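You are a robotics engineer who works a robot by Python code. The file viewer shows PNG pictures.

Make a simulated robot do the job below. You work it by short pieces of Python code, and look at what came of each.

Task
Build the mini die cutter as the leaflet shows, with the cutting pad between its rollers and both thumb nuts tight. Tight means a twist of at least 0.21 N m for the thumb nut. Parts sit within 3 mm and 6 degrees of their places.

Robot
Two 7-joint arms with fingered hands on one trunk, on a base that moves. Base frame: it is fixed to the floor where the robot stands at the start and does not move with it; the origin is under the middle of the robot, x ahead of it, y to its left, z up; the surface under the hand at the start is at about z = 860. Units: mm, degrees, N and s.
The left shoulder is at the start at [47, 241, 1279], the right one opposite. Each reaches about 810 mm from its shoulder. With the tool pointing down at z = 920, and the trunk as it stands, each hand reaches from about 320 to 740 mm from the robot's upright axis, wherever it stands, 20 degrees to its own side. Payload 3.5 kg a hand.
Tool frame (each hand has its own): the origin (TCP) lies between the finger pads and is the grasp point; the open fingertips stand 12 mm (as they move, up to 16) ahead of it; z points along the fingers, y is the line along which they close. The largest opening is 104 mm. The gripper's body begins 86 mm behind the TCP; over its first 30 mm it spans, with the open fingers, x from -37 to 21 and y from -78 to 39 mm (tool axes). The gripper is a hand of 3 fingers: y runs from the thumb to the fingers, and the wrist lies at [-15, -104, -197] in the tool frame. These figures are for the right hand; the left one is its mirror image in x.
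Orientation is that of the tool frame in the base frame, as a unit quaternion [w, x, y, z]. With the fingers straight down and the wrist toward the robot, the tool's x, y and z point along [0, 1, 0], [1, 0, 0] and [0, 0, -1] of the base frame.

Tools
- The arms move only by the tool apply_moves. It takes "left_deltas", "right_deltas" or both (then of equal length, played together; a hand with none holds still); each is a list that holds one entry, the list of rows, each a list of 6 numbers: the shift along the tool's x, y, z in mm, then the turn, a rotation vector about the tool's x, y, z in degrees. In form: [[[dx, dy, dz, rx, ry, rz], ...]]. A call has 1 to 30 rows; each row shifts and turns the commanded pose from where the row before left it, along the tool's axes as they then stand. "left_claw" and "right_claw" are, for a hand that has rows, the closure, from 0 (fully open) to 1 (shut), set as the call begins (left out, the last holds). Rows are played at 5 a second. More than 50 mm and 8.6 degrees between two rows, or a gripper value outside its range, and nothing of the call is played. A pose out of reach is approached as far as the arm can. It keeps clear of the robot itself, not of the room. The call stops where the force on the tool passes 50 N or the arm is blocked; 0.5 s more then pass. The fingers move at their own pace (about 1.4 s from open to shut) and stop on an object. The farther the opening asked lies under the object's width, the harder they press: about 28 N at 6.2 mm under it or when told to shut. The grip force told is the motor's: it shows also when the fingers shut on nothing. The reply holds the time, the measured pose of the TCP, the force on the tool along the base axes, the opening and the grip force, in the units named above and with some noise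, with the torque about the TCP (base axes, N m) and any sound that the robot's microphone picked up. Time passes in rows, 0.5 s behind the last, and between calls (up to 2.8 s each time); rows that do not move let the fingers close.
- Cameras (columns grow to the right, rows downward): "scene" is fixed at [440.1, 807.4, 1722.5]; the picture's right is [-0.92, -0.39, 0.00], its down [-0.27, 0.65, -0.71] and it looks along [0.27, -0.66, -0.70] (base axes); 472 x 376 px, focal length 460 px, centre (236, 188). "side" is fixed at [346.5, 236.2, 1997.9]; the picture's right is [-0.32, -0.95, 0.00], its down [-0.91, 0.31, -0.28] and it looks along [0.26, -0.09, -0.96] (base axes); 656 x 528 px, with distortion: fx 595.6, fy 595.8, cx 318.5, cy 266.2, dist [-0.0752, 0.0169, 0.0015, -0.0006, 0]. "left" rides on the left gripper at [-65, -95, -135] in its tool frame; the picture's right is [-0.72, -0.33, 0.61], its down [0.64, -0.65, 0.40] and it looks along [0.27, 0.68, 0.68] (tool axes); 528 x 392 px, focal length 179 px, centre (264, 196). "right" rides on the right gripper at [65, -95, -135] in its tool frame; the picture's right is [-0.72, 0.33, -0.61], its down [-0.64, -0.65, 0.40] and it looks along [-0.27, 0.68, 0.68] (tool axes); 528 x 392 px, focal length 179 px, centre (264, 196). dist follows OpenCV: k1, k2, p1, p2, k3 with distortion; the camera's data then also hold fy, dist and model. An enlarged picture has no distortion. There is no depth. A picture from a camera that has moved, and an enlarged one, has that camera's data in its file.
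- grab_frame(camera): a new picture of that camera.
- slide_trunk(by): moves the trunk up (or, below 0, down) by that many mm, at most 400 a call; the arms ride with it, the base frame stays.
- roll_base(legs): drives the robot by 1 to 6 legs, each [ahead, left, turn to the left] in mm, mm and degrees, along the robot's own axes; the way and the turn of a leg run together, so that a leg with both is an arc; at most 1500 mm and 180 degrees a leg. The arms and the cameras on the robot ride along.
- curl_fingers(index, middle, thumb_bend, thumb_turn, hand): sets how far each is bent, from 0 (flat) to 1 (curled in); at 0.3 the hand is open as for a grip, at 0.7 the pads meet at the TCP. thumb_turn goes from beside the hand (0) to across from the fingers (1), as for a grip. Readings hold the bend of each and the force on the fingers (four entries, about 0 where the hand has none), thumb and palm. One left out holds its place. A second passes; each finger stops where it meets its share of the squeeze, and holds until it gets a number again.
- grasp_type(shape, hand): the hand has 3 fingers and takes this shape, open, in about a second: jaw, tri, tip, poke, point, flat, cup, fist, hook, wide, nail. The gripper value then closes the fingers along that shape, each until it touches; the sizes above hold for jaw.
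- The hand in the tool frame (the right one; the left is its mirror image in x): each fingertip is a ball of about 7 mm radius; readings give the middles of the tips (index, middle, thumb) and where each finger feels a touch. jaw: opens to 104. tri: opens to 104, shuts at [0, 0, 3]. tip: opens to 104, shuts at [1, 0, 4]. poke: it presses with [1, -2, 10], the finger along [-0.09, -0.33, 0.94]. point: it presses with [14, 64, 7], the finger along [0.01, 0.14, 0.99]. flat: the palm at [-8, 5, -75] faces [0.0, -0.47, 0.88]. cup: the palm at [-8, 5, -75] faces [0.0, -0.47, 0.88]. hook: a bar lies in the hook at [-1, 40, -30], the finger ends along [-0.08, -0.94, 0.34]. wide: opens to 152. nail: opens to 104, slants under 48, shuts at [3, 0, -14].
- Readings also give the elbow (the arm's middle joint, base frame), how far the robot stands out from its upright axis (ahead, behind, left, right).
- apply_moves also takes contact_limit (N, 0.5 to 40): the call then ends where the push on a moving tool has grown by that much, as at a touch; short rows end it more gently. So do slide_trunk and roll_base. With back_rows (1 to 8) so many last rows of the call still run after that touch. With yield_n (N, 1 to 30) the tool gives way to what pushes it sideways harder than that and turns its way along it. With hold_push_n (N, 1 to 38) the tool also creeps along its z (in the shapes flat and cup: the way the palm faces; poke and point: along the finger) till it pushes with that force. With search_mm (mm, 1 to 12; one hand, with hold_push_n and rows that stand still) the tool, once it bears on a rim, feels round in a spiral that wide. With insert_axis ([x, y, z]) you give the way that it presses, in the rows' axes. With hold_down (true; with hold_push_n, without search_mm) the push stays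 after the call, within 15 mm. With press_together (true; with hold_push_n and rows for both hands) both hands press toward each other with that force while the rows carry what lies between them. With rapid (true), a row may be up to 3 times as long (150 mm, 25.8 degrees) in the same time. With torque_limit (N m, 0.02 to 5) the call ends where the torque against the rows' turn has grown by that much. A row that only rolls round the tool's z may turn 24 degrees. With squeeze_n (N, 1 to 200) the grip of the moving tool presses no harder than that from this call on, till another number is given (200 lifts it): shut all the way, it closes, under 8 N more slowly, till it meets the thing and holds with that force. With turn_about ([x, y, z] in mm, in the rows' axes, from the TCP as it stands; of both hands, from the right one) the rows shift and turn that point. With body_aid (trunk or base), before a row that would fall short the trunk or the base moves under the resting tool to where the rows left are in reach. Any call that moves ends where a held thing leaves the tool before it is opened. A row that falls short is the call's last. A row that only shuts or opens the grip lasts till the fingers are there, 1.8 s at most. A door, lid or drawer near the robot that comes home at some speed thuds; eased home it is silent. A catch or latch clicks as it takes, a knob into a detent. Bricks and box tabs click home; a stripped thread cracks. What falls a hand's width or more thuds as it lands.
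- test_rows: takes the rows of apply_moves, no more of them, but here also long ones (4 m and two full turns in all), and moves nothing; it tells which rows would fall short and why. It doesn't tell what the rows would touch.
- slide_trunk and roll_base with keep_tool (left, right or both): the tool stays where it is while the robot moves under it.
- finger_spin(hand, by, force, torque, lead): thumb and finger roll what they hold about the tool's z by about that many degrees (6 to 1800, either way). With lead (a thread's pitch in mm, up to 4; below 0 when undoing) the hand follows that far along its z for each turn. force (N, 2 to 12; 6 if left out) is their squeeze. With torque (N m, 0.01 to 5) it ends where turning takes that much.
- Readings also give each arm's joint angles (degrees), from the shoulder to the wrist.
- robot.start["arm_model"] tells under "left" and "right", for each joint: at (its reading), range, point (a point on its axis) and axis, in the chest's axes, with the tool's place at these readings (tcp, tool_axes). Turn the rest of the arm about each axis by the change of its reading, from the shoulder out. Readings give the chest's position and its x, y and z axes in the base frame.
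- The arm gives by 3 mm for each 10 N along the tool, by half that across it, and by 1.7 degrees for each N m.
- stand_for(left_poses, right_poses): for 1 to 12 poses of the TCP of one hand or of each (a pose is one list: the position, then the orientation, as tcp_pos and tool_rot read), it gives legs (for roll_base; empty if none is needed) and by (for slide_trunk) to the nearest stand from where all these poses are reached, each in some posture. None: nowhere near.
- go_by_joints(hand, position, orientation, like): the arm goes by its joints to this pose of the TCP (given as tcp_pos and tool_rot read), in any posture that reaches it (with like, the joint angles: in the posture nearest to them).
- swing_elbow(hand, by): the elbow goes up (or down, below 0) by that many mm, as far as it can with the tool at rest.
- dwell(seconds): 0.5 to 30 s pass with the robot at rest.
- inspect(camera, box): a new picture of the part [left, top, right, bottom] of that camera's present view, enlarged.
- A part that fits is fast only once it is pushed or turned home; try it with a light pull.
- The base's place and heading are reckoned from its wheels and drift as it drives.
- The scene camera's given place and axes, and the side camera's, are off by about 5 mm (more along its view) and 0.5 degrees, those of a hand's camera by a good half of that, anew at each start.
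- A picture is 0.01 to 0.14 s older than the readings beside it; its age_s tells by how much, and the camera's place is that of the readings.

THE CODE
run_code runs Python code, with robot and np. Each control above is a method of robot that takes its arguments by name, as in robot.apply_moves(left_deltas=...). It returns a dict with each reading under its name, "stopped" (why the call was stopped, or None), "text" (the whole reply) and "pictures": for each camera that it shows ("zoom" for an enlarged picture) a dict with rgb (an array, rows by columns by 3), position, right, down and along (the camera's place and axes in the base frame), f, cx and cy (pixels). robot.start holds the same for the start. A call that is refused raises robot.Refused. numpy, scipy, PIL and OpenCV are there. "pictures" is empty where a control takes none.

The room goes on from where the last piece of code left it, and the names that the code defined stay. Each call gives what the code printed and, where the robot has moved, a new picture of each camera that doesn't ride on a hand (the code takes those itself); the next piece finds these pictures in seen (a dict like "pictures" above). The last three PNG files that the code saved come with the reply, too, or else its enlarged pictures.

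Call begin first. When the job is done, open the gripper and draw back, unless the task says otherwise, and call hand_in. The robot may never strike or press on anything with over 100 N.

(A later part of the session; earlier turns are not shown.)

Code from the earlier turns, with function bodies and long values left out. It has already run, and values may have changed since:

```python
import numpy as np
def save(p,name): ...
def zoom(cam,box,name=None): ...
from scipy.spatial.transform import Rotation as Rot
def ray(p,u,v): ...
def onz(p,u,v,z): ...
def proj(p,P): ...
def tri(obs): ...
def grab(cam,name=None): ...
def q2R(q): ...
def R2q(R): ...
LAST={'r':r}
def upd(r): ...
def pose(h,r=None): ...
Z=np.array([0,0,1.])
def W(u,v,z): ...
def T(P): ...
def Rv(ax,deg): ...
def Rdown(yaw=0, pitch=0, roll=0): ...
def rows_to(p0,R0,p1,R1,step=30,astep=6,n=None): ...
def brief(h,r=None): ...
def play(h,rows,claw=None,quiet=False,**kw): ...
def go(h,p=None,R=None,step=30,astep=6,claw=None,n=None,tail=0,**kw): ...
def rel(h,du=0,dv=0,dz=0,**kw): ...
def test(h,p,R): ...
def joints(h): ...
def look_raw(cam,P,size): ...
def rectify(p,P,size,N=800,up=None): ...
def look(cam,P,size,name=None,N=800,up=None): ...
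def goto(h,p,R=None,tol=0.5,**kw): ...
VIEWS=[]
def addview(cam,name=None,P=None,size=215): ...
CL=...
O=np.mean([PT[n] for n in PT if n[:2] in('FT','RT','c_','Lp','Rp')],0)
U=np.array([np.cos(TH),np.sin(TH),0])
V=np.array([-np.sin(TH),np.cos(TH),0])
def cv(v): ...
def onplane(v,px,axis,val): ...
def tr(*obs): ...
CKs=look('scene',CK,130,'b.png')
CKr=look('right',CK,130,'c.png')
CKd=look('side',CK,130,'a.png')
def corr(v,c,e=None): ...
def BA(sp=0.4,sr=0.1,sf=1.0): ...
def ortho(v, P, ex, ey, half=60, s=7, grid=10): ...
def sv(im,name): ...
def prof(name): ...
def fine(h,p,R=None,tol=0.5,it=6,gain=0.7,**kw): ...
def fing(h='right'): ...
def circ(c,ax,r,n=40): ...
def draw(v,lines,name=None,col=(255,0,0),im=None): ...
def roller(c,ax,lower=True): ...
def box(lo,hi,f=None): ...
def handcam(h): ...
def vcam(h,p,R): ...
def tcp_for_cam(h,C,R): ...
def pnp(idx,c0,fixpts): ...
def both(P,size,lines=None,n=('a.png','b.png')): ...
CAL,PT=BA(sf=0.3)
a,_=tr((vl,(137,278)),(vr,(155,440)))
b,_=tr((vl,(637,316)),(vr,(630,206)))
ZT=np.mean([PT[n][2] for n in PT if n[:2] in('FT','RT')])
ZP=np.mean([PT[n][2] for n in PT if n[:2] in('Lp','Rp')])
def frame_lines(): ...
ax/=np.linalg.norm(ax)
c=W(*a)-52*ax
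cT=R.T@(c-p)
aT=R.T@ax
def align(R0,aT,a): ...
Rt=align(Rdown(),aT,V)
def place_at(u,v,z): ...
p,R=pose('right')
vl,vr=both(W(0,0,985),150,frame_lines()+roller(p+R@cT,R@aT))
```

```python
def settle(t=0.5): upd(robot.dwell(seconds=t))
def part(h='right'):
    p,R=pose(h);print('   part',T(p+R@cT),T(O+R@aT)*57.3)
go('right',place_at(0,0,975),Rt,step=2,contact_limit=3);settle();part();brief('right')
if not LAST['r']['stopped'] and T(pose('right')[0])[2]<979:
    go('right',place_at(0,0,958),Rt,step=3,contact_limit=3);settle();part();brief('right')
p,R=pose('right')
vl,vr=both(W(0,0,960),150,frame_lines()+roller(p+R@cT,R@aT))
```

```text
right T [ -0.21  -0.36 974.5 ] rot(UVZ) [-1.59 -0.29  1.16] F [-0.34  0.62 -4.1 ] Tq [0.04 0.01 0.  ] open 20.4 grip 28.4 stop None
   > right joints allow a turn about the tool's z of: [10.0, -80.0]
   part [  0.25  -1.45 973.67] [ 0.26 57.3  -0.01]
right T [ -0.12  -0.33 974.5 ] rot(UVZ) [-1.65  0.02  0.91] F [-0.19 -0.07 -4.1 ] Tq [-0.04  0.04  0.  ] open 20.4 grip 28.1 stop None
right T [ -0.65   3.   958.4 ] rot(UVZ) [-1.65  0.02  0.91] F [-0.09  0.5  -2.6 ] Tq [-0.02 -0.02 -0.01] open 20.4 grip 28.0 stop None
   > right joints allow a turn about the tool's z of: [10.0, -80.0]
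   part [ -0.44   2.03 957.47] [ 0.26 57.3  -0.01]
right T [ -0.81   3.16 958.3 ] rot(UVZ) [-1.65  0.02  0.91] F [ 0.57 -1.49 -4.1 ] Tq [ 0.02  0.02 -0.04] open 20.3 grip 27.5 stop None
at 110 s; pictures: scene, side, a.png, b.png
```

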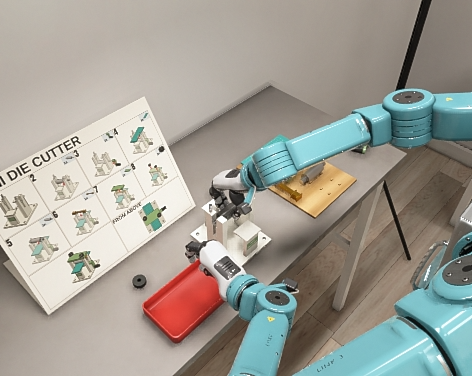

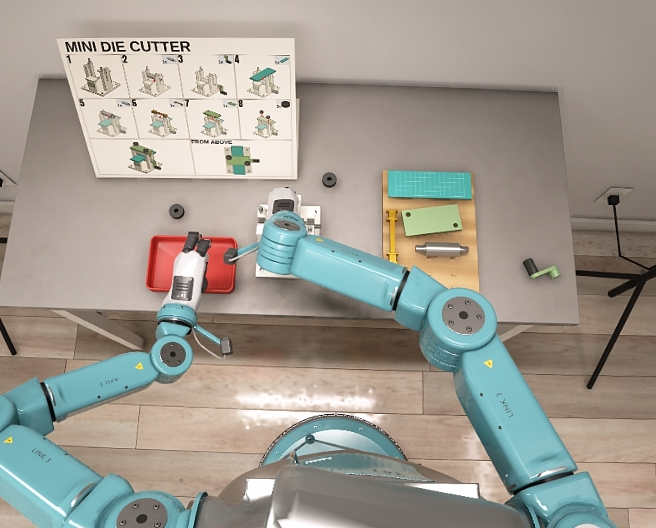

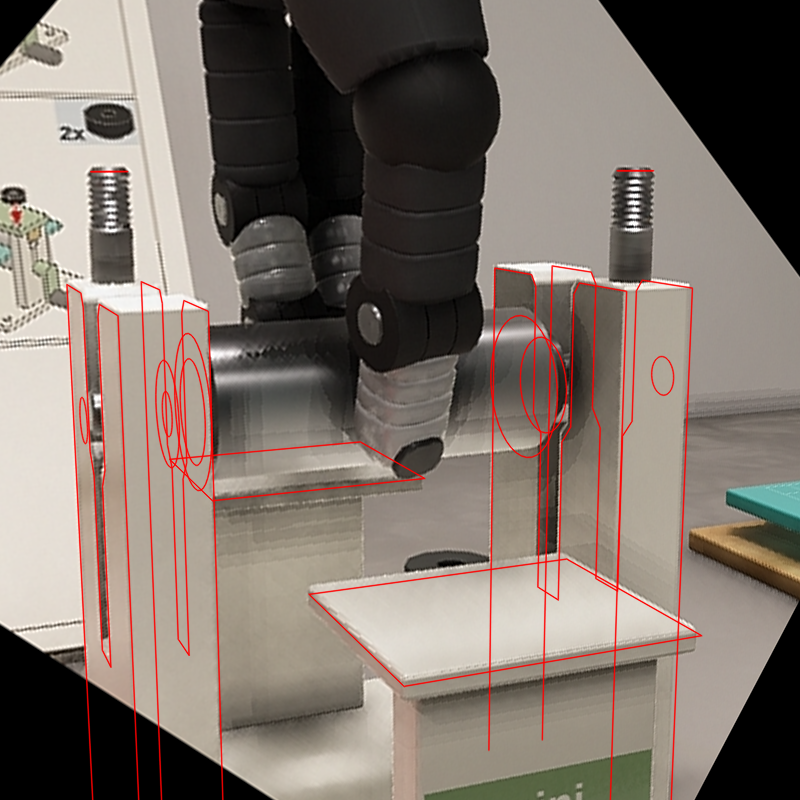

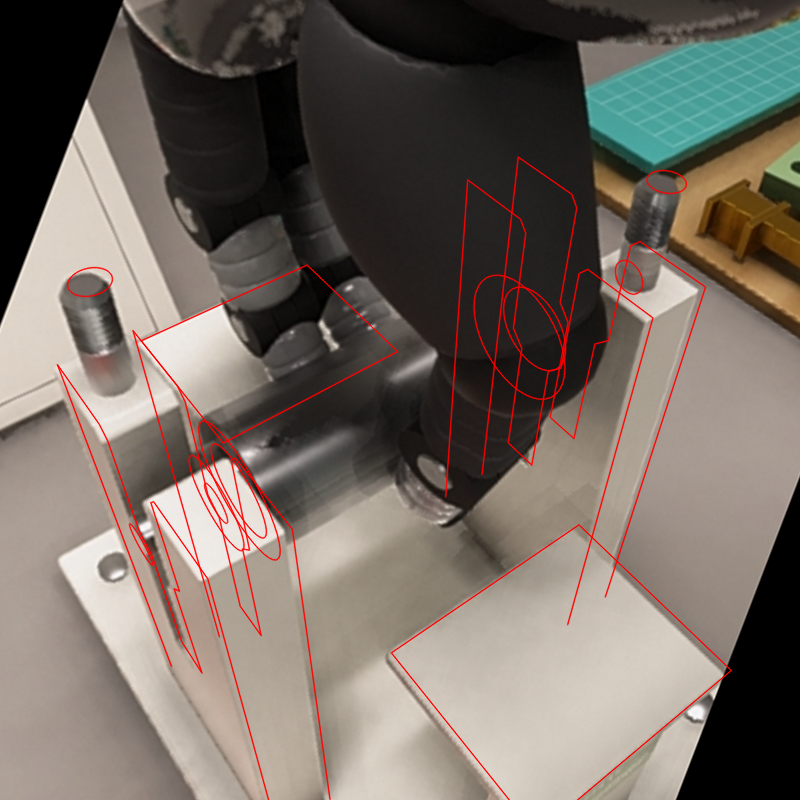

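```python
CMD={}
def cmd(h):
    if h not in CMD: CMD[h]=list(pose(h))+[1]
    return CMD[h][0],CMD[h][1]
def play(h,rows,claw=None,quiet=False,**kw):
    for i in range(0,len(rows),30):
        a={h+'_deltas':[rows[i:i+30]]}
        if claw is not None: a[h+'_claw']=float(claw)
        p,R=cmd(h);n=CMD[h][2]
        r=upd(robot.apply_moves(**a,**kw))
        for row in rows[i:i+30]:
            p=p+R@np.array(row[:3]);R=R@Rot.from_rotvec(np.radians(row[3:])).as_matrix()
        pm,Rm=pose(h)
        if r['stopped'] or 'out of reach' in r['text'] or np.linalg.norm(pm-p)>6 or any(k in kw for k in('yield_n','hold_push_n')): CMD[h]=[pm,Rm,1]
        else:
            g=max(0.25,1/(n+1));CMD[h]=[p+g*(pm-p),R@Rot.from_rotvec(g*Rot.from_matrix(R.T@Rm).as_rotvec()).as_matrix(),n+1]
        if r['stopped']: break
    if not quiet or r['stopped']: brief(h)
    return r
def go(h,p=None,R=None,step=30,astep=6,claw=None,n=None,tail=0,**kw):
    p0,R0=cmd(h); p=p0 if p is None else np.array(p,float); R=R0 if R is None else R
    return play(h,rows_to(p0,R0,p,R,step,astep,n)+[[0]*6]*tail,claw,**kw)
def rel(h,du=0,dv=0,dz=0,**kw): return go(h,cmd(h)[0]+U*du+V*dv+Z*dz,**kw)
def fine(h,p,R=None,tol=0.6,it=5,**kw):
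    R=cmd(h)[1] if R is None else R
    for i in range(it):
        r=go(h,p,R,quiet=True,tail=1,**kw)
        p0,R0=pose(h)
        if r['stopped'] or (np.linalg.norm(p0-p)<tol and np.degrees(np.linalg.norm(Rot.from_matrix(R0.T@R).as_rotvec()))<0.4): break
    brief(h)
goto=lambda h,p,R=None,**kw: go(h,p,R,tail=1,**kw)
go('right',place_at(0,0.7,940),Rt,step=2,contact_limit=3);settle();part();fing()
if T(pose('right')[0])[2]<944:
    go('right',place_at(0,0.7,920),Rt,step=1.5,contact_limit=3);settle();part();fing();brief('right')
p,R=pose('right')
vl,vr=both(W(0,0,940),150,[])
```

```text
right T [ -0.68   1.71 941.7 ] rot(UVZ) [-1.59  0.12  1.41] F [ 0.48  1.26 -3.  ] Tq [-0.02  0.02 -0.02] open 20.4 grip 28.1 stop None
   > right joints allow a turn about the tool's z of: [10.0, -70.0]
   part [ -0.4    0.55 940.97] [-0.25 57.3   0.06]
tips [[3.9, 17.4, 4.0], [-11.6, 17.7, 3.5], [-0.7, -18.6, 2.5]] ff [17.0, 10.3, 0.1, 0.0, 27.3, 0.0] bend [0.62, 0.62, 0.62, 1.0] {'right_touch': [[3.8, 14.4, 2.3], [-11.4, 13.2, 2.6], [-0.8, -13.6, 1.5]]}
right T [ -1.29   1.9  937.5 ] rot(UVZ) [-1.65  0.02  1.41] F [-0.59  0.42 -2.3 ] Tq [ 0.02 -0.05 -0.06] open 20.4 grip 28.0 stop stopped in row 6 (right hand): the force on the tool changed by as much as was asked; the commanded pose now lies on the row's line, as far along as the tool got
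   > right joints allow a turn about the tool's z of: [10.0, -70.0]
   > stopped in row 6 (right hand): the force on the tool changed by as much as was asked; the commanded pose now lies on the row's line, as far along as the tool got
   part [ -1.03   0.52 936.77] [-0.16 57.3   0.09]
tips [[3.9, 17.4, 4.0], [-11.6, 17.7, 3.5], [-0.7, -18.6, 2.5]] ff [17.2, 11.7, 0.1, 0.0, 27.1, 0.0] bend [0.62, 0.62, 0.62, 1.0] {'right_touch': [[4.4, 14.6, 2.3], [-12.1, 15.5, 2.8], [-0.8, -13.6, 2.5]]}
right T [ -1.41   1.64 937.6 ] rot(UVZ) [-1.56 -0.04  1.32] F [ 0.72  3.17 -3.2 ] Tq [-0.   -0.04 -0.01] open 20.4 grip 27.8 stop None
at 115 s; pictures: scene, side, a.png, b.png
```

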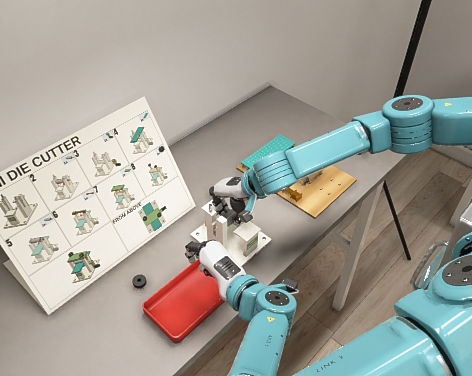

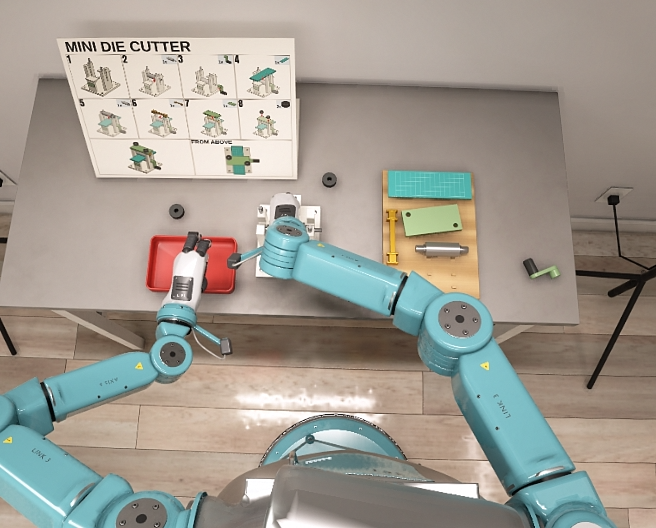

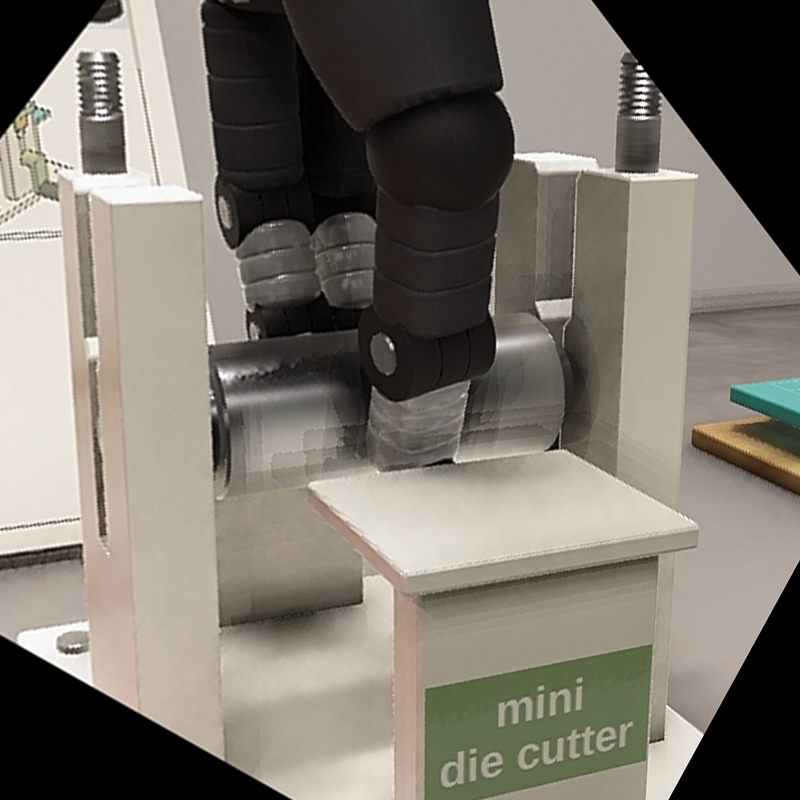

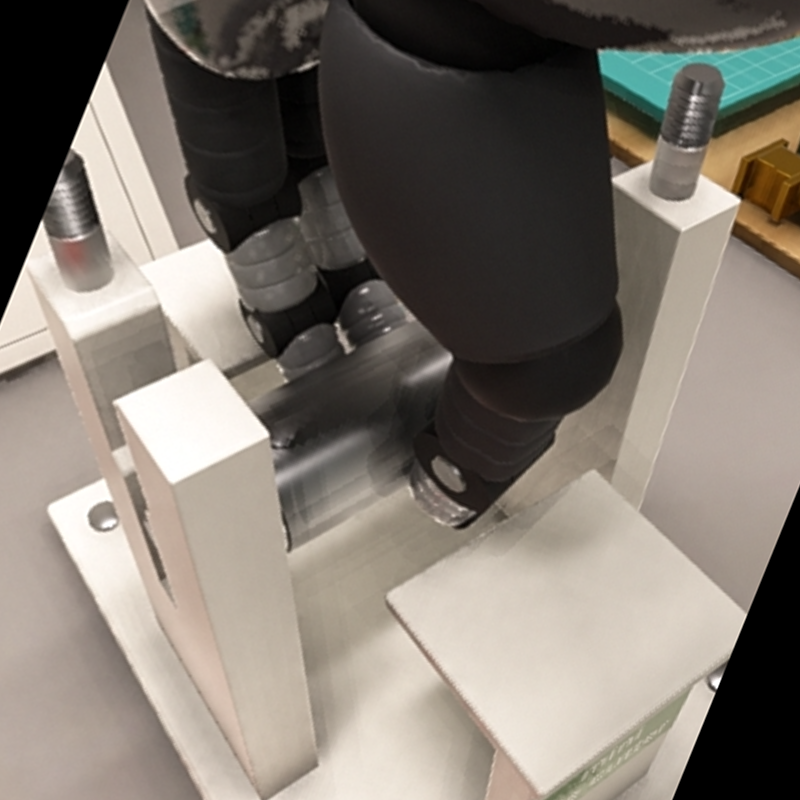

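```python
Rt=Rv(V,-6)@Rt
go('right',place_at(-0.3,0.7,937),Rt,astep=1.5,contact_limit=5);settle();part();fing()
go('right',place_at(-0.3,0.7,928),Rt,step=1,contact_limit=4);settle();part();fing();brief('right')
```

```text
right T [ -0.1    0.75 937.5 ] rot(UVZ) [-1.51 -5.64  1.13] F [-0.7  3.8 -3.4] Tq [ 0.05  0.01 -0.02] open 20.4 grip 28.1 stop None
   > right joints allow a turn about the tool's z of: [10.0, -80.0]
   part [  0.35  -0.37 936.61] [-0.06 57.3   0.18]
tips [[3.9, 17.4, 4.0], [-11.6, 17.7, 3.5], [-0.7, -18.6, 2.5]] ff [16.7, 10.1, 0.0, 0.1, 27.5, 0.0] bend [0.62, 0.62, 0.62, 1.0] {'right_touch': [[3.8, 14.3, 3.3], [-11.8, 12.9, 2.8], [-1.4, -14.4, 2.3]]}
right T [ -0.22   1.88 933.6 ] rot(UVZ) [-2.   -6.14  1.29] F [-0.67  0.92 -2.1 ] Tq [-0.   -0.02 -0.05] open 20.4 grip 27.6 stop stopped in row 8 (right hand): the force on the tool changed by as much as was asked; the commanded pose now lies on the row's line, as far along as the tool got
   > right joints allow a turn about the tool's z of: [10.0, -60.0]
   > stopped in row 8 (right hand): the force on the tool changed by as much as was asked; the commanded pose now lies on the row's line, as far along as the tool got
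   part [  0.25   0.76 932.82] [-0.2 57.3 -0.3]
tips [[4.0, 17.5, 2.6], [-11.6, 17.8, 3.1], [-1.7, -18.0, 3.6]] ff [16.3, 12.4, 0.0, 0.0, 27.7, 0.0] bend [0.62, 0.62, 0.62, 1.0] {'right_touch': [[3.9, 14.1, 2.8], [-12.0, 15.3, 3.4], [-1.2, -13.5, 2.2]]}
right T [ -0.22   1.88 933.6 ] rot(UVZ) [-2.   -6.14  1.29] F [-1.81  0.81 -1.9 ] Tq [ 0.03 -0.03 -0.01] open 20.4 grip 28.0 stop None
at 119 s; pictures: scene, side
```

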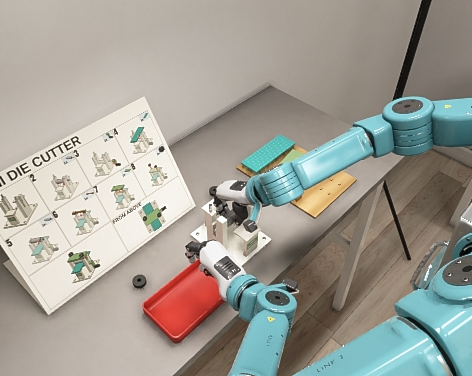

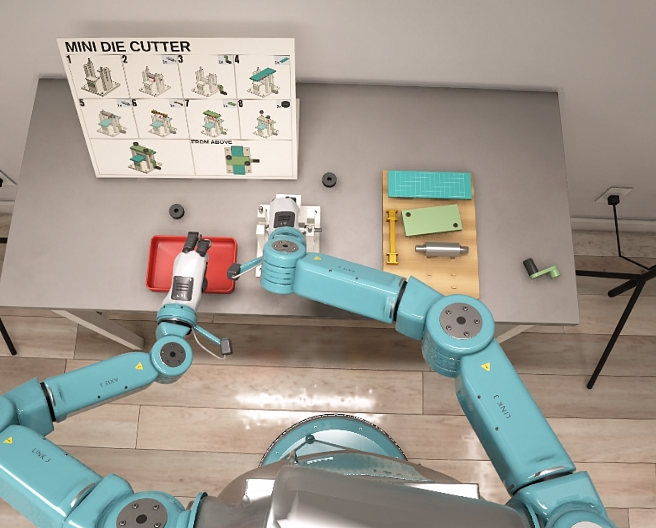

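```python
rel('right',0,-0.5,0.8,quiet=True)
for s in (14,7,4,2.5,1.5):
    play('right',[[0]*6]*3,claw=1.0,squeeze_n=s);fing()
    if LAST['r']['right_ft_force'][2]>-1.2 and LAST['r']['right_opening']<20: break
vl,vr=both(W(0,0,935),150,[])
```

```text
right T [  0.07   1.14 934.9 ] rot(UVZ) [-1.87 -5.96  1.04] F [-0.14  0.37 -3.3 ] Tq [ 0.01  0.   -0.06] open 21.2 grip 14.1 stop None
   > right joints allow a turn about the tool's z of: [10.0, -60.0]
tips [[6.3, 17.1, 3.8], [-12.4, 18.0, 4.0], [-1.5, -18.6, 2.7]] ff [8.0, 4.9, 0.0, 0.1, 12.8, 0.0] bend [0.62, 0.62, 0.61, 1.0] {'right_touch': [[6.7, 12.5, 3.1], [-11.7, 13.0, 3.0], [-0.8, -14.7, 2.6]]}
right T [ -0.15   1.16 935.1 ] rot(UVZ) [-1.93 -6.05  1.04] F [ 0.71  0.38 -2.7 ] Tq [ 0.   -0.03 -0.04] open 21.4 grip 6.7 stop None
   > right joints allow a turn about the tool's z of: [10.0, -60.0]
tips [[6.9, 18.1, 3.8], [-10.9, 18.5, 3.5], [-1.0, -19.9, 2.8]] ff [3.7, 3.7, 0.1, 0.0, 6.4, 0.0] bend [0.61, 0.61, 0.61, 1.0] {'right_touch': [[7.3, 13.5, 2.4], [-11.5, 15.5, 4.3], [-1.0, -13.9, 3.6]]}
right T [ -0.25   1.12 935.  ] rot(UVZ) [-1.77 -6.02  1.13] F [ 0.76  0.82 -2.3 ] Tq [-0.01 -0.03 -0.02] open 22.4 grip 3.7 stop None
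   > right joints allow a turn about the tool's z of: [10.0, -60.0]
tips [[6.2, 18.2, 3.8], [-10.9, 18.5, 3.5], [0.3, -19.6, 3.0]] ff [2.4, 2.4, 0.1, 0.0, 5.0, 0.0] bend [0.61, 0.61, 0.62, 1.0] {'right_touch': [[6.1, 12.9, 3.2], [-11.6, 15.9, 3.2], [0.2, -15.5, 1.8]]}
right T [ -0.21   1.03 935.1 ] rot(UVZ) [-1.77 -6.02  1.13] F [-0.29 -0.65 -2.6 ] Tq [0.03 0.   0.  ] open 23.5 grip 2.7 stop None
   > right joints allow a turn about the tool's z of: [10.0, -60.0]
tips [[6.2, 18.8, 4.0], [-10.9, 18.7, 3.8], [0.3, -19.6, 3.0]] ff [1.5, 3.2, 0.1, 0.0, 4.5, 0.1] bend [0.61, 0.61, 0.61, 1.0] {'right_touch': [[6.2, 12.7, 3.5], [-10.7, 19.9, 3.4], [0.8, -18.7, 1.4]]}
right T [ -0.08   0.97 935.3 ] rot(UVZ) [-1.77 -6.02  1.13] F [-0.04  0.09 -1.8 ] Tq [-0.01  0.02 -0.02] open 22.5 grip 1.4 stop None
   > right joints allow a turn about the tool's z of: [10.0, -60.0]
tips [[6.2, 18.8, 4.0], [-11.3, 18.3, 3.8], [-0.5, -21.2, 2.8]] ff [1.2, 2.3, 0.1, 0.1, 4.5, 0.0] bend [0.61, 0.61, 0.61, 1.0] {'right_touch': [[5.7, 12.8, 3.6], [-10.1, 18.8, 4.2], [-0.1, -19.7, 1.8]]}
at 124 s; pictures: scene, side, a.png, b.png
```

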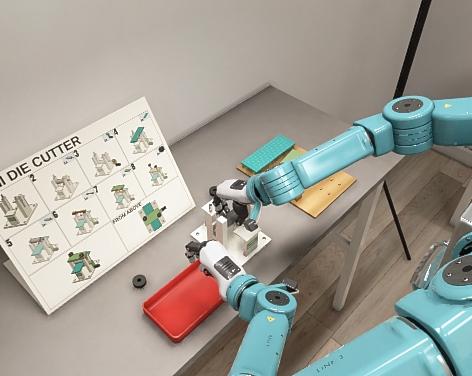

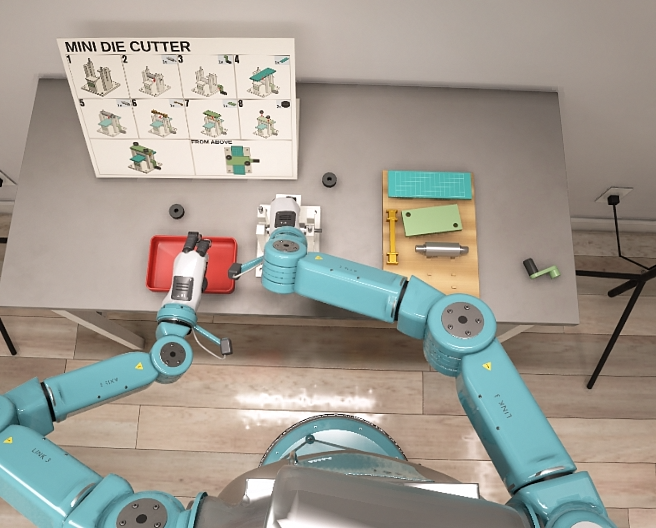

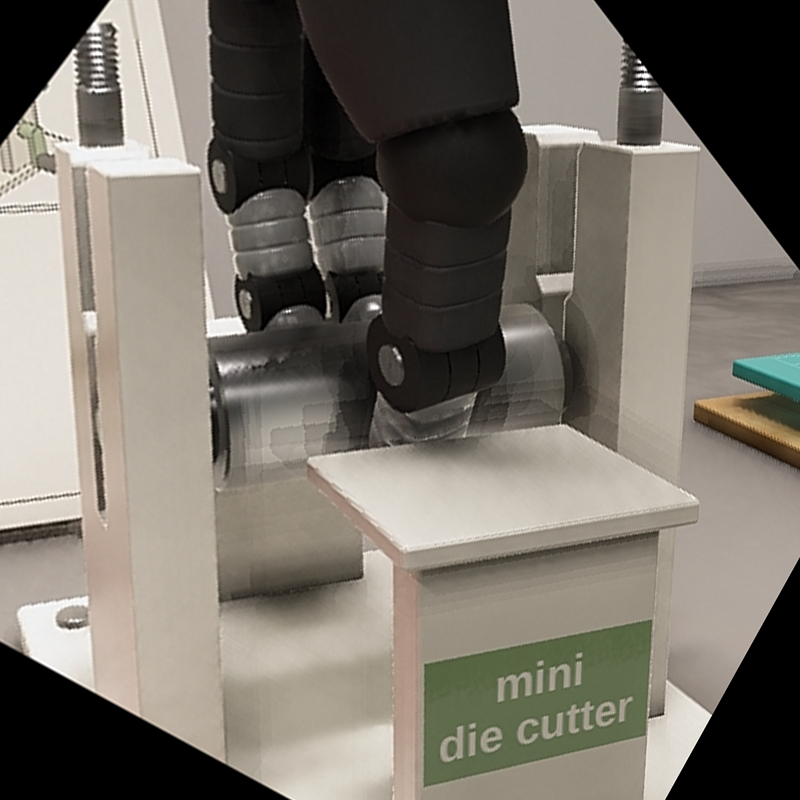

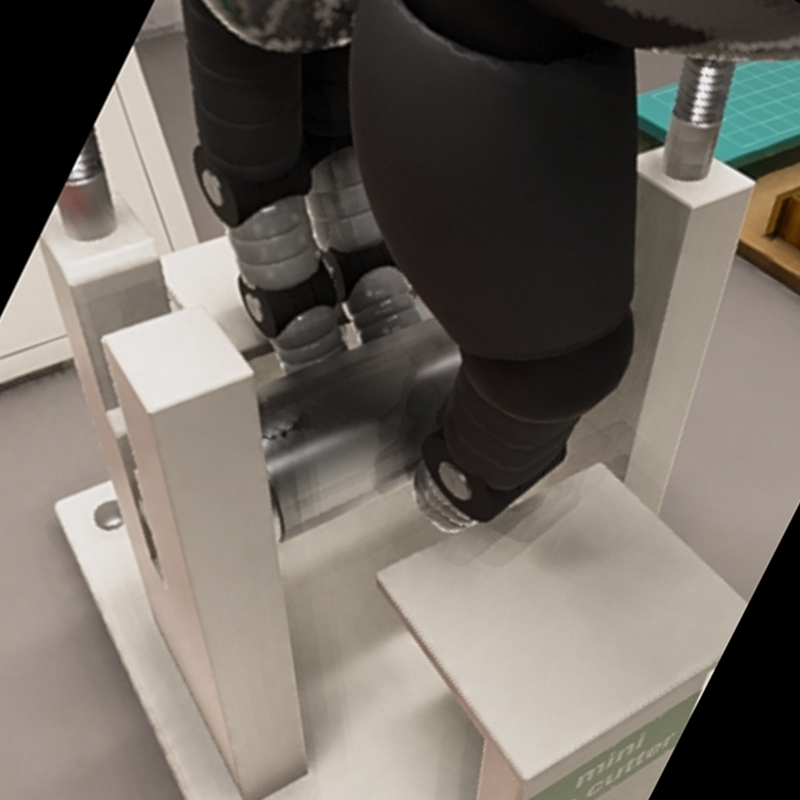

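```python
play('right',[[0]*6]*3,claw=0.72,squeeze_n=200);fing()
rel('right',0,0,6,step=1);fing()
rel('right',0,0,14,step=4);fing()
go('right',W(0,0,1030),Rdown(),step=12);settle()
vl,vr=both(W(0,0,935),150,frame_lines()+roller(W(0,0,ZT-14),V))
look('scene',W(0,0,935),160,'c.png');
```

```text
right T [  0.04  -1.02 936.2 ] rot(UVZ) [-1.84 -6.11  1.13] F [ 0.76 -0.03  2.3 ] Tq [-0.02 -0.02 -0.04] open 27.5 grip 0.1 stop None
   > right joints allow a turn about the tool's z of: [10.0, -60.0]
tips [[6.1, 20.3, 3.7], [-11.2, 20.6, 4.1], [-0.5, -21.2, 2.8]] ff [0.0, 2.8, 0.1, 0.1, 3.5, 0.1] bend [0.59, 0.6, 0.6, 1.0] {'right_touch': [None, [-11.7, 30.4, 5.7], [0.1, -32.3, -1.0]]}
right T [  0.63   0.5  940.7 ] rot(UVZ) [-1.68 -6.08  1.22] F [2.62 0.15 0.3 ] Tq [ 0.01  0.   -0.02] open 29.7 grip 0.0 stop None
   > right joints allow a turn about the tool's z of: [20.0, -80.0]
tips [[6.1, 20.3, 3.7], [-10.8, 23.9, 4.3], [0.4, -23.9, 2.8]] ff [0.1, 1.0, 0.0, 0.0, 3.2, 0.1] bend [0.59, 0.57, 0.59, 1.0] {'right_touch': [None, [-8.9, 28.6, 10.3], [0.1, -32.6, 2.9]]}
right T [ -0.14  -0.55 955.5 ] rot(UVZ) [-1.65 -6.24  1.04] F [-0.03 -0.76 -0.4 ] Tq [-0.01  0.01  0.04] open 29.6 grip 0.0 stop None
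   > right joints allow a turn about the tool's z of: [20.0, -90.0]
tips [[6.1, 20.3, 3.7], [-10.2, 21.6, 4.3], [0.4, -23.9, 2.8]] ff [0.0, 0.0, 0.0, 0.0, 0.0, 0.1] bend [0.59, 0.58, 0.59, 1.0] {}
right T [  -1.3    -0.03 1029.5 ] rot(UVZ) [-0.04 -0.25  0.17] F [ 0.07 -0.19 -0.3 ] Tq [-0.    0.01 -0.02] open 29.3 grip 0.1 stop None
   > right joints allow a turn about the tool's z of: [20.0, -90.0]
at 131 s; pictures: scene, side, a.png, b.png, c.png
```

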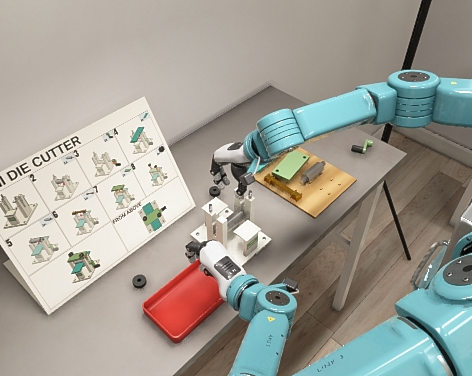

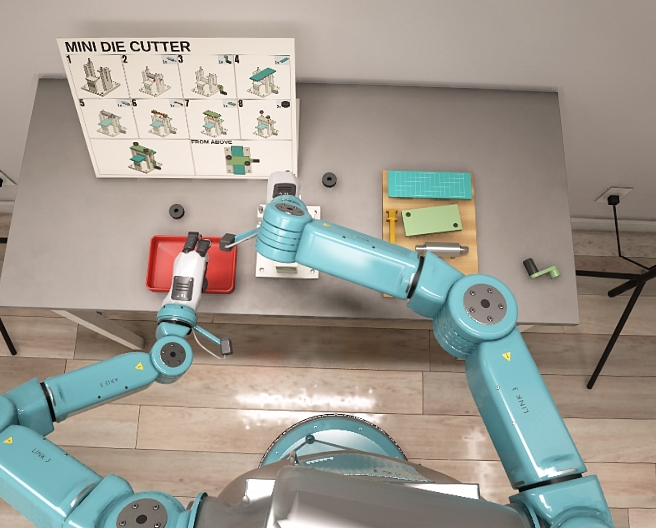

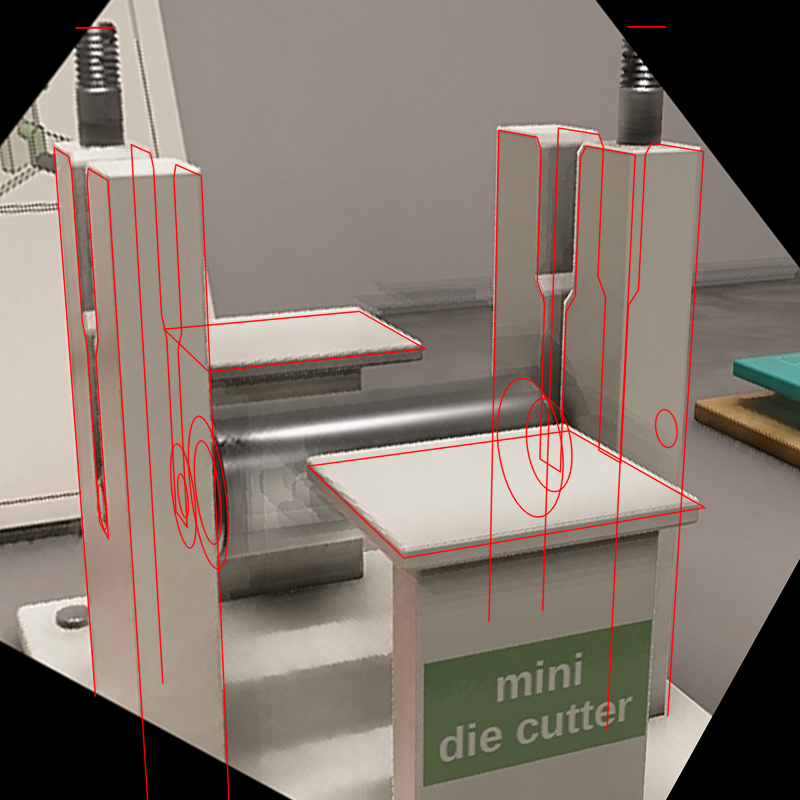

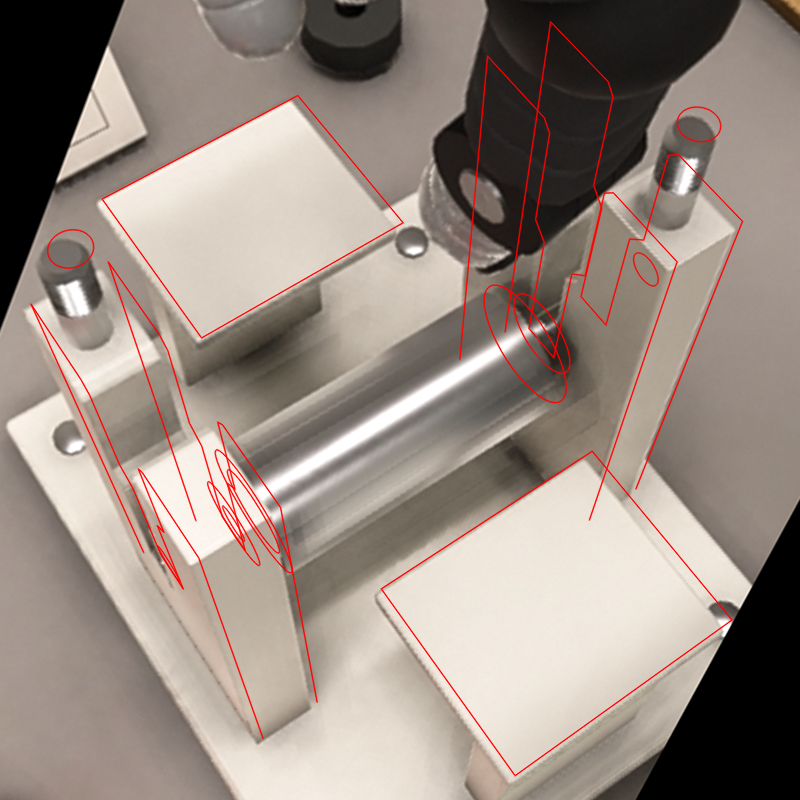

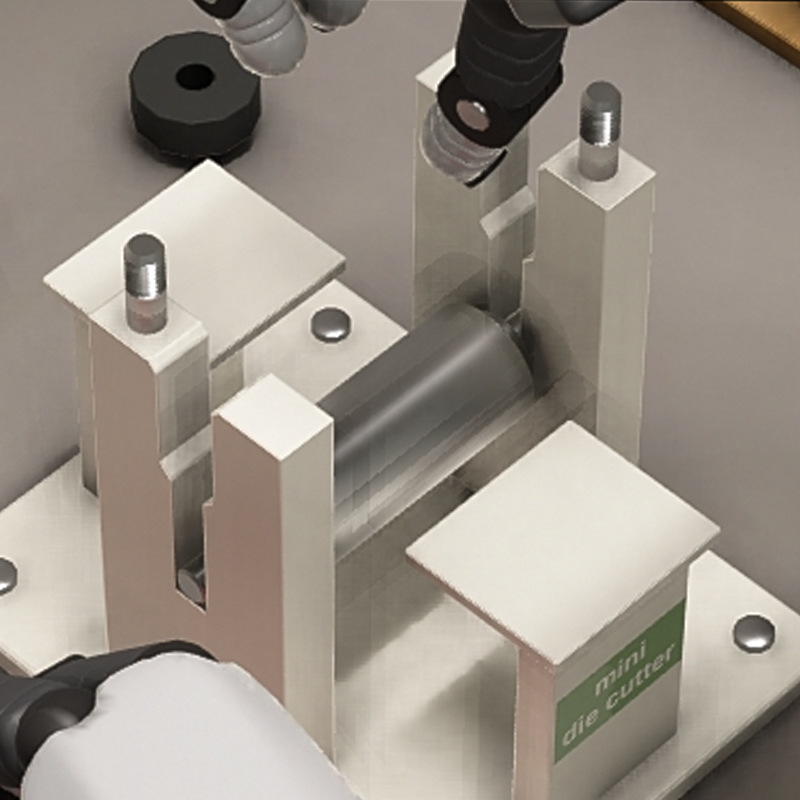

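```python
print('hub',tr((CKr,(723,467)),(CKd,(675,430)),(CKs,(540,238))), tr((CKr,(723,467)),(CKd,(675,430))))
print('handle end',tr((CKd,(352,202)),(CKs,(213,379))))
hub=W(*tr((CKr,(723,467)),(CKd,(675,430)))[0])
def crank(h,a,b,throw=40):
    n=np.cross(a,b)
    L=[circ(h,a,4.2),circ(h,a,10),circ(h-14*a,a,10),circ(h-21*a,a,10),circ(h+throw*b-14*a,a,10),circ(h+throw*b-21*a,a,10),circ(h+throw*b-51*a,a,9.5),circ(h+throw*b-53*a,a,8)]
    for s in(1,-1):
        for d in(14,21): L.append([h-d*a+10*s*n,h-d*a+10*s*n+throw*b])
    return L
def dirn(deg): return U*np.cos(np.radians(deg))+V*np.sin(np.radians(deg))
for px in [(447,370),(655,297),(457,410),(650,345)]: print(onplane(CKd,px,'z',880.5))
aC=dirn(202);bC=dirn(112)
draw(CKr,crank(hub,aC,bC),'a.png');draw(CKd,crank(hub,aC,bC),'b.png')
G=hub+40*bC-37.5*aC;print(T(G))
print(robot.stand_for(right_poses=[list(G+Z*3)+R2q(Rdown(112)),list(G+Z*80)+R2q(Rdown(112)),list(W(40,-90,921))+R2q(Rdown(0))])['text'])
```

```text
hub (array([ -58.72, -531.36,  867.37]), [0.36, 0.51, 0.31]) (array([ -59.43, -531.12,  868.58]), [0.27, 0.27])
handle end (array([ -25.12, -475.33,  866.68]), [0.4, 0.4])
[ -56.17 -486.6   880.5 ]
[ -40.78 -522.76  880.5 ]
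[ -62.65 -488.28  880.5 ]
[ -48.94 -521.79  880.5 ]
[ -39.64 -479.98  868.58]
legs: [[150.0, 0.0, 0.0]]
by: 0.0
at 131 s; pictures: scene, side, a.png, b.png
```

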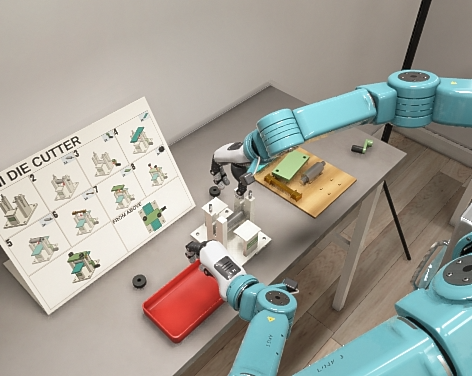

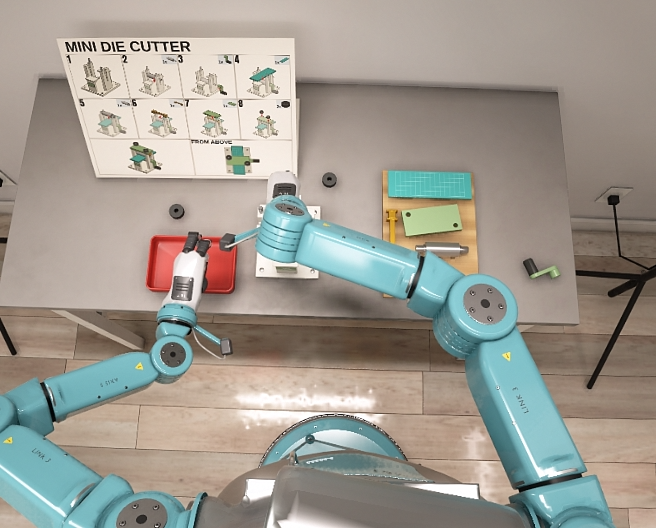

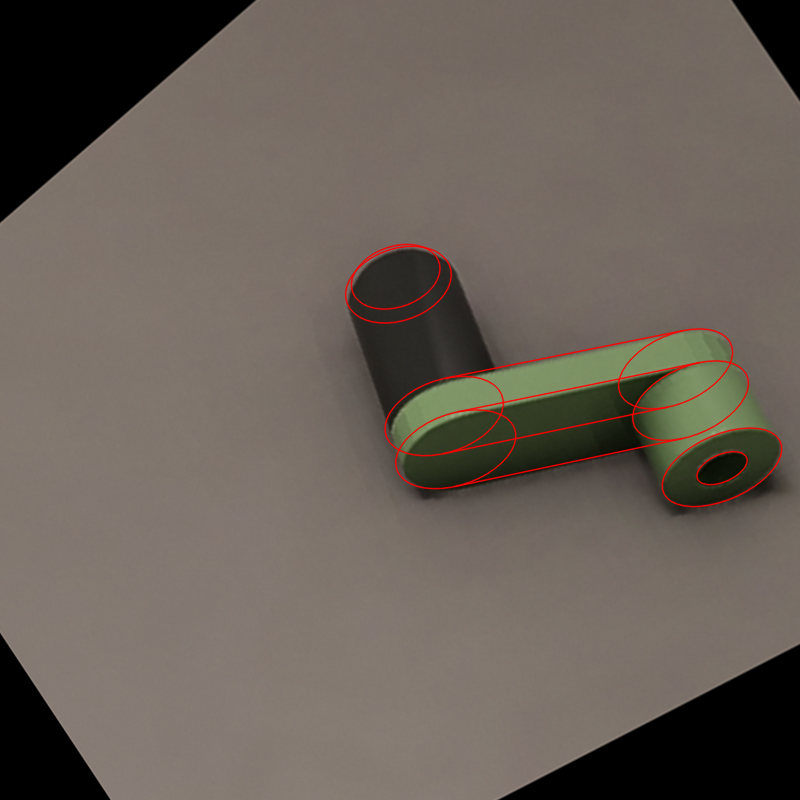

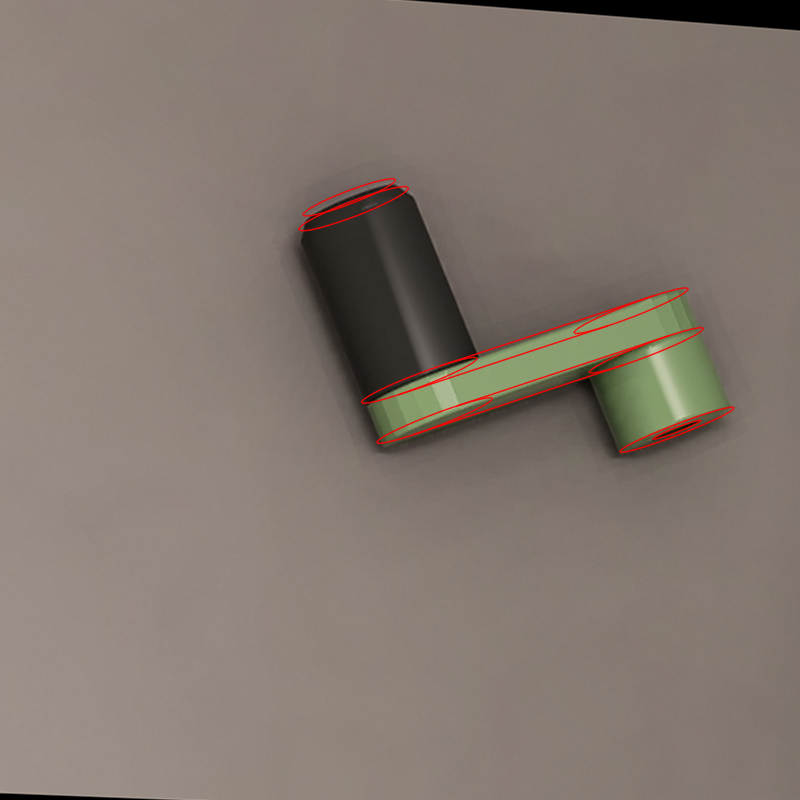

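```python
aC=dirn(202.7);bC=dirn(112.7);G=hub+39.3*bC-37.5*aC
goto('right',W(-20,-200,1040),Rdown(20),claw=0.65)
goto('right',G+Z*110,Rdown(60));joints('right')
for y in (80,90,100,112.7):
    print(y);test('right',G+Z*3,Rdown(y))
```

```text
right T [ -19.35 -199.57 1040.3 ] rot(UVZ) [-0.16 -0.03 19.82] F [-0.07  0.19  0.4 ] Tq [ 0.01 -0.01  0.04] open 35.2 grip 0.1 stop None
   > right joints allow a turn about the tool's z of: [130.0, -120.0]
right T [ -41.35 -479.12  975.2 ] rot(UVZ) [ 0.36 -0.11 59.87] F [ 0.6   0.66 -0.5 ] Tq [0.02 0.03 0.  ] open 35.3 grip 0.1 stop None
   > right joints allow a turn about the tool's z of: [220.0, -70.0]
right [71.7, 63.9, -77.7, 78.9, 113.2, -56.3, -57.3] elbow [-353.29 -622.54 1223.9 ]
80
every row is in reach
right fingertips at the last pose, as now bent (base frame): [[515.0, -245.0, 870.0], [530.0, -254.0, 870.0], [494.0, -292.0, 871.0]]
90
every row is in reach
right fingertips at the last pose, as now bent (base frame): [[511.0, -244.0, 870.0], [527.0, -250.0, 870.0], [498.0, -294.0, 871.0]]
100
every row is in reach
right fingertips at the last pose, as now bent (base frame): [[507.0, -244.0, 870.0], [523.0, -247.0, 870.0], [503.0, -295.0, 871.0]]
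112.7
right hand would fall short: row 7 (row 7: the arm is stretched; short by 11.0 mm and 6.0 degrees; the last pose is in reach with the trunk moved by -150.0 mm; with body_aid the robot looks for a place from which the rows are in reach)
right fingertips at the last pose, as now bent (base frame): [[501.0, -244.0, 870.0], [518.0, -244.0, 870.0], [508.0, -295.0, 871.0]]
at 136 s; pictures: scene, side
```

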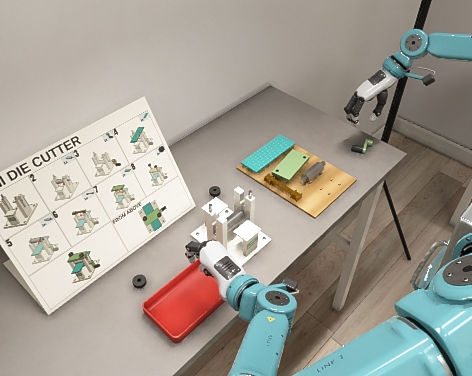

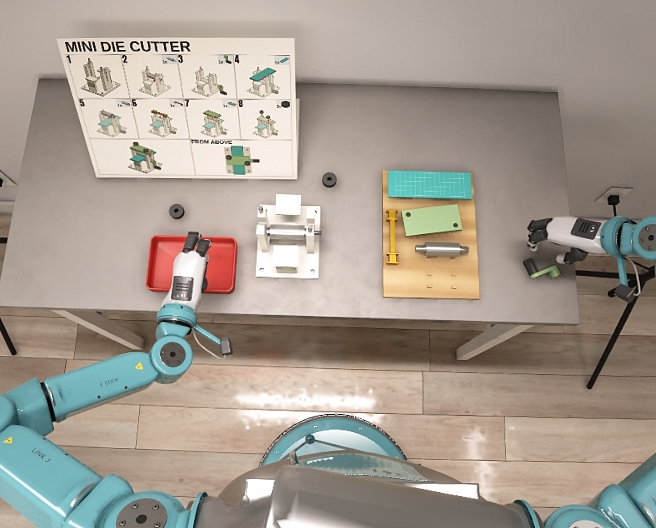

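```python
r=upd(robot.slide_trunk(by=-120,keep_tool='both'));CMD.clear();brief('right');brief('left');print(r['chest position'],r['chest axes']);joints('left');joints('right')
test('right',G+Z*3,Rdown(112.7));
```

```text
right T [ -41.17 -480.44  976.3 ] rot(UVZ) [ 0.07  0.1  59.77] F [ 0.61 -0.19  0.8 ] Tq [-0.01  0.03  0.02] open 35.3 grip 0.1 stop None
left T [-55.45 145.85 966.1 ] rot(UVZ) [ -1.22 -41.67  -2.93] F [ 0.35 -0.08  0.3 ] Tq [-0.03  0.01  0.01] open 8.5 grip 0.2 stop None
[215.8, 226.6, 1160.0] [[0.9213, -0.3513, -0.1667], [0.3563, 0.9344, 0.0], [0.1557, -0.0593, 0.986]]
left [65.4, 79.2, -84.4, 142.7, -19.8, -61.4, 97.2] elbow [-396.97  408.61 1115.6 ]
right [87.7, 72.1, -71.7, 91.9, 111.4, -69.4, -43.8] elbow [-350.28 -639.37 1140.5 ]
every row is in reach
right fingertips at the last pose, as now bent (base frame): [[501.0, -243.0, 867.0], [518.0, -243.0, 867.0], [509.0, -294.0, 868.0]]
at 138 s; pictures: scene, side
```

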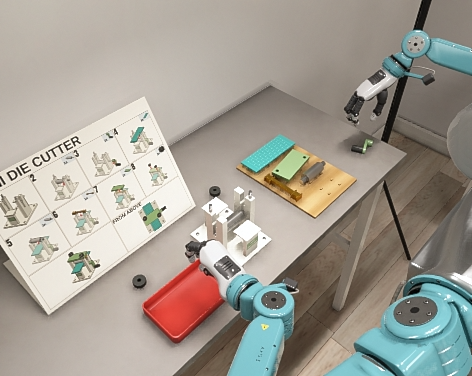

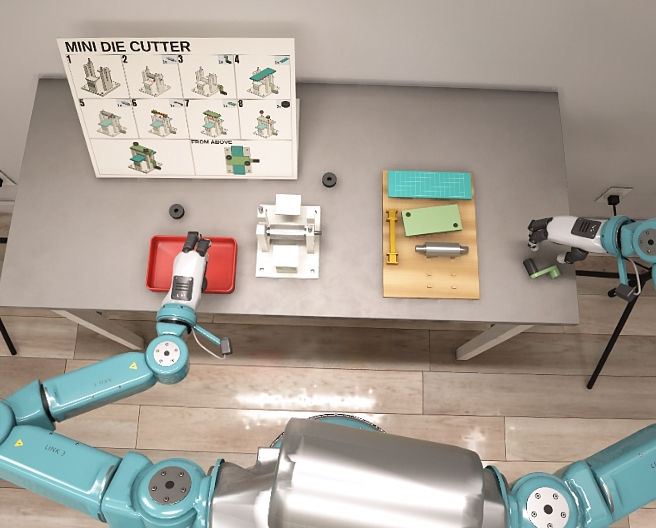

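```python
Rg=Rdown(112.7)
goto('right',G+Z*60,Rg)
goto('right',G+Z*32,Rg,step=8,contact_limit=4);settle();joints('right')
v=look('right',G+10*aC-15*bC,130);draw(v,crank(hub,aC,bC,39.3),'a.png');CKr2=v
```

```text
right T [ -40.31 -480.44  928.  ] rot(UVZ) [  0.19   0.03 112.67] F [-0.09 -0.04 -1.1 ] Tq [ 0.01  0.03 -0.02] open 35.3 grip 0.0 stop None
   > right joints allow a turn about the tool's z of: [250.0, -80.0]
right T [ -39.98 -480.74  900.4 ] rot(UVZ) [  0.15   0.22 112.67] F [-0.19 -0.61  0.  ] Tq [-0.01 -0.01  0.  ] open 35.3 grip 0.0 stop None
   > right joints allow a turn about the tool's z of: [250.0, -80.0]
right [84.0, 51.6, -73.7, 61.0, 115.6, -97.9, -102.2] elbow [-264.31 -581.72 1108.  ]
at 142 s; pictures: scene, side, a.png
```

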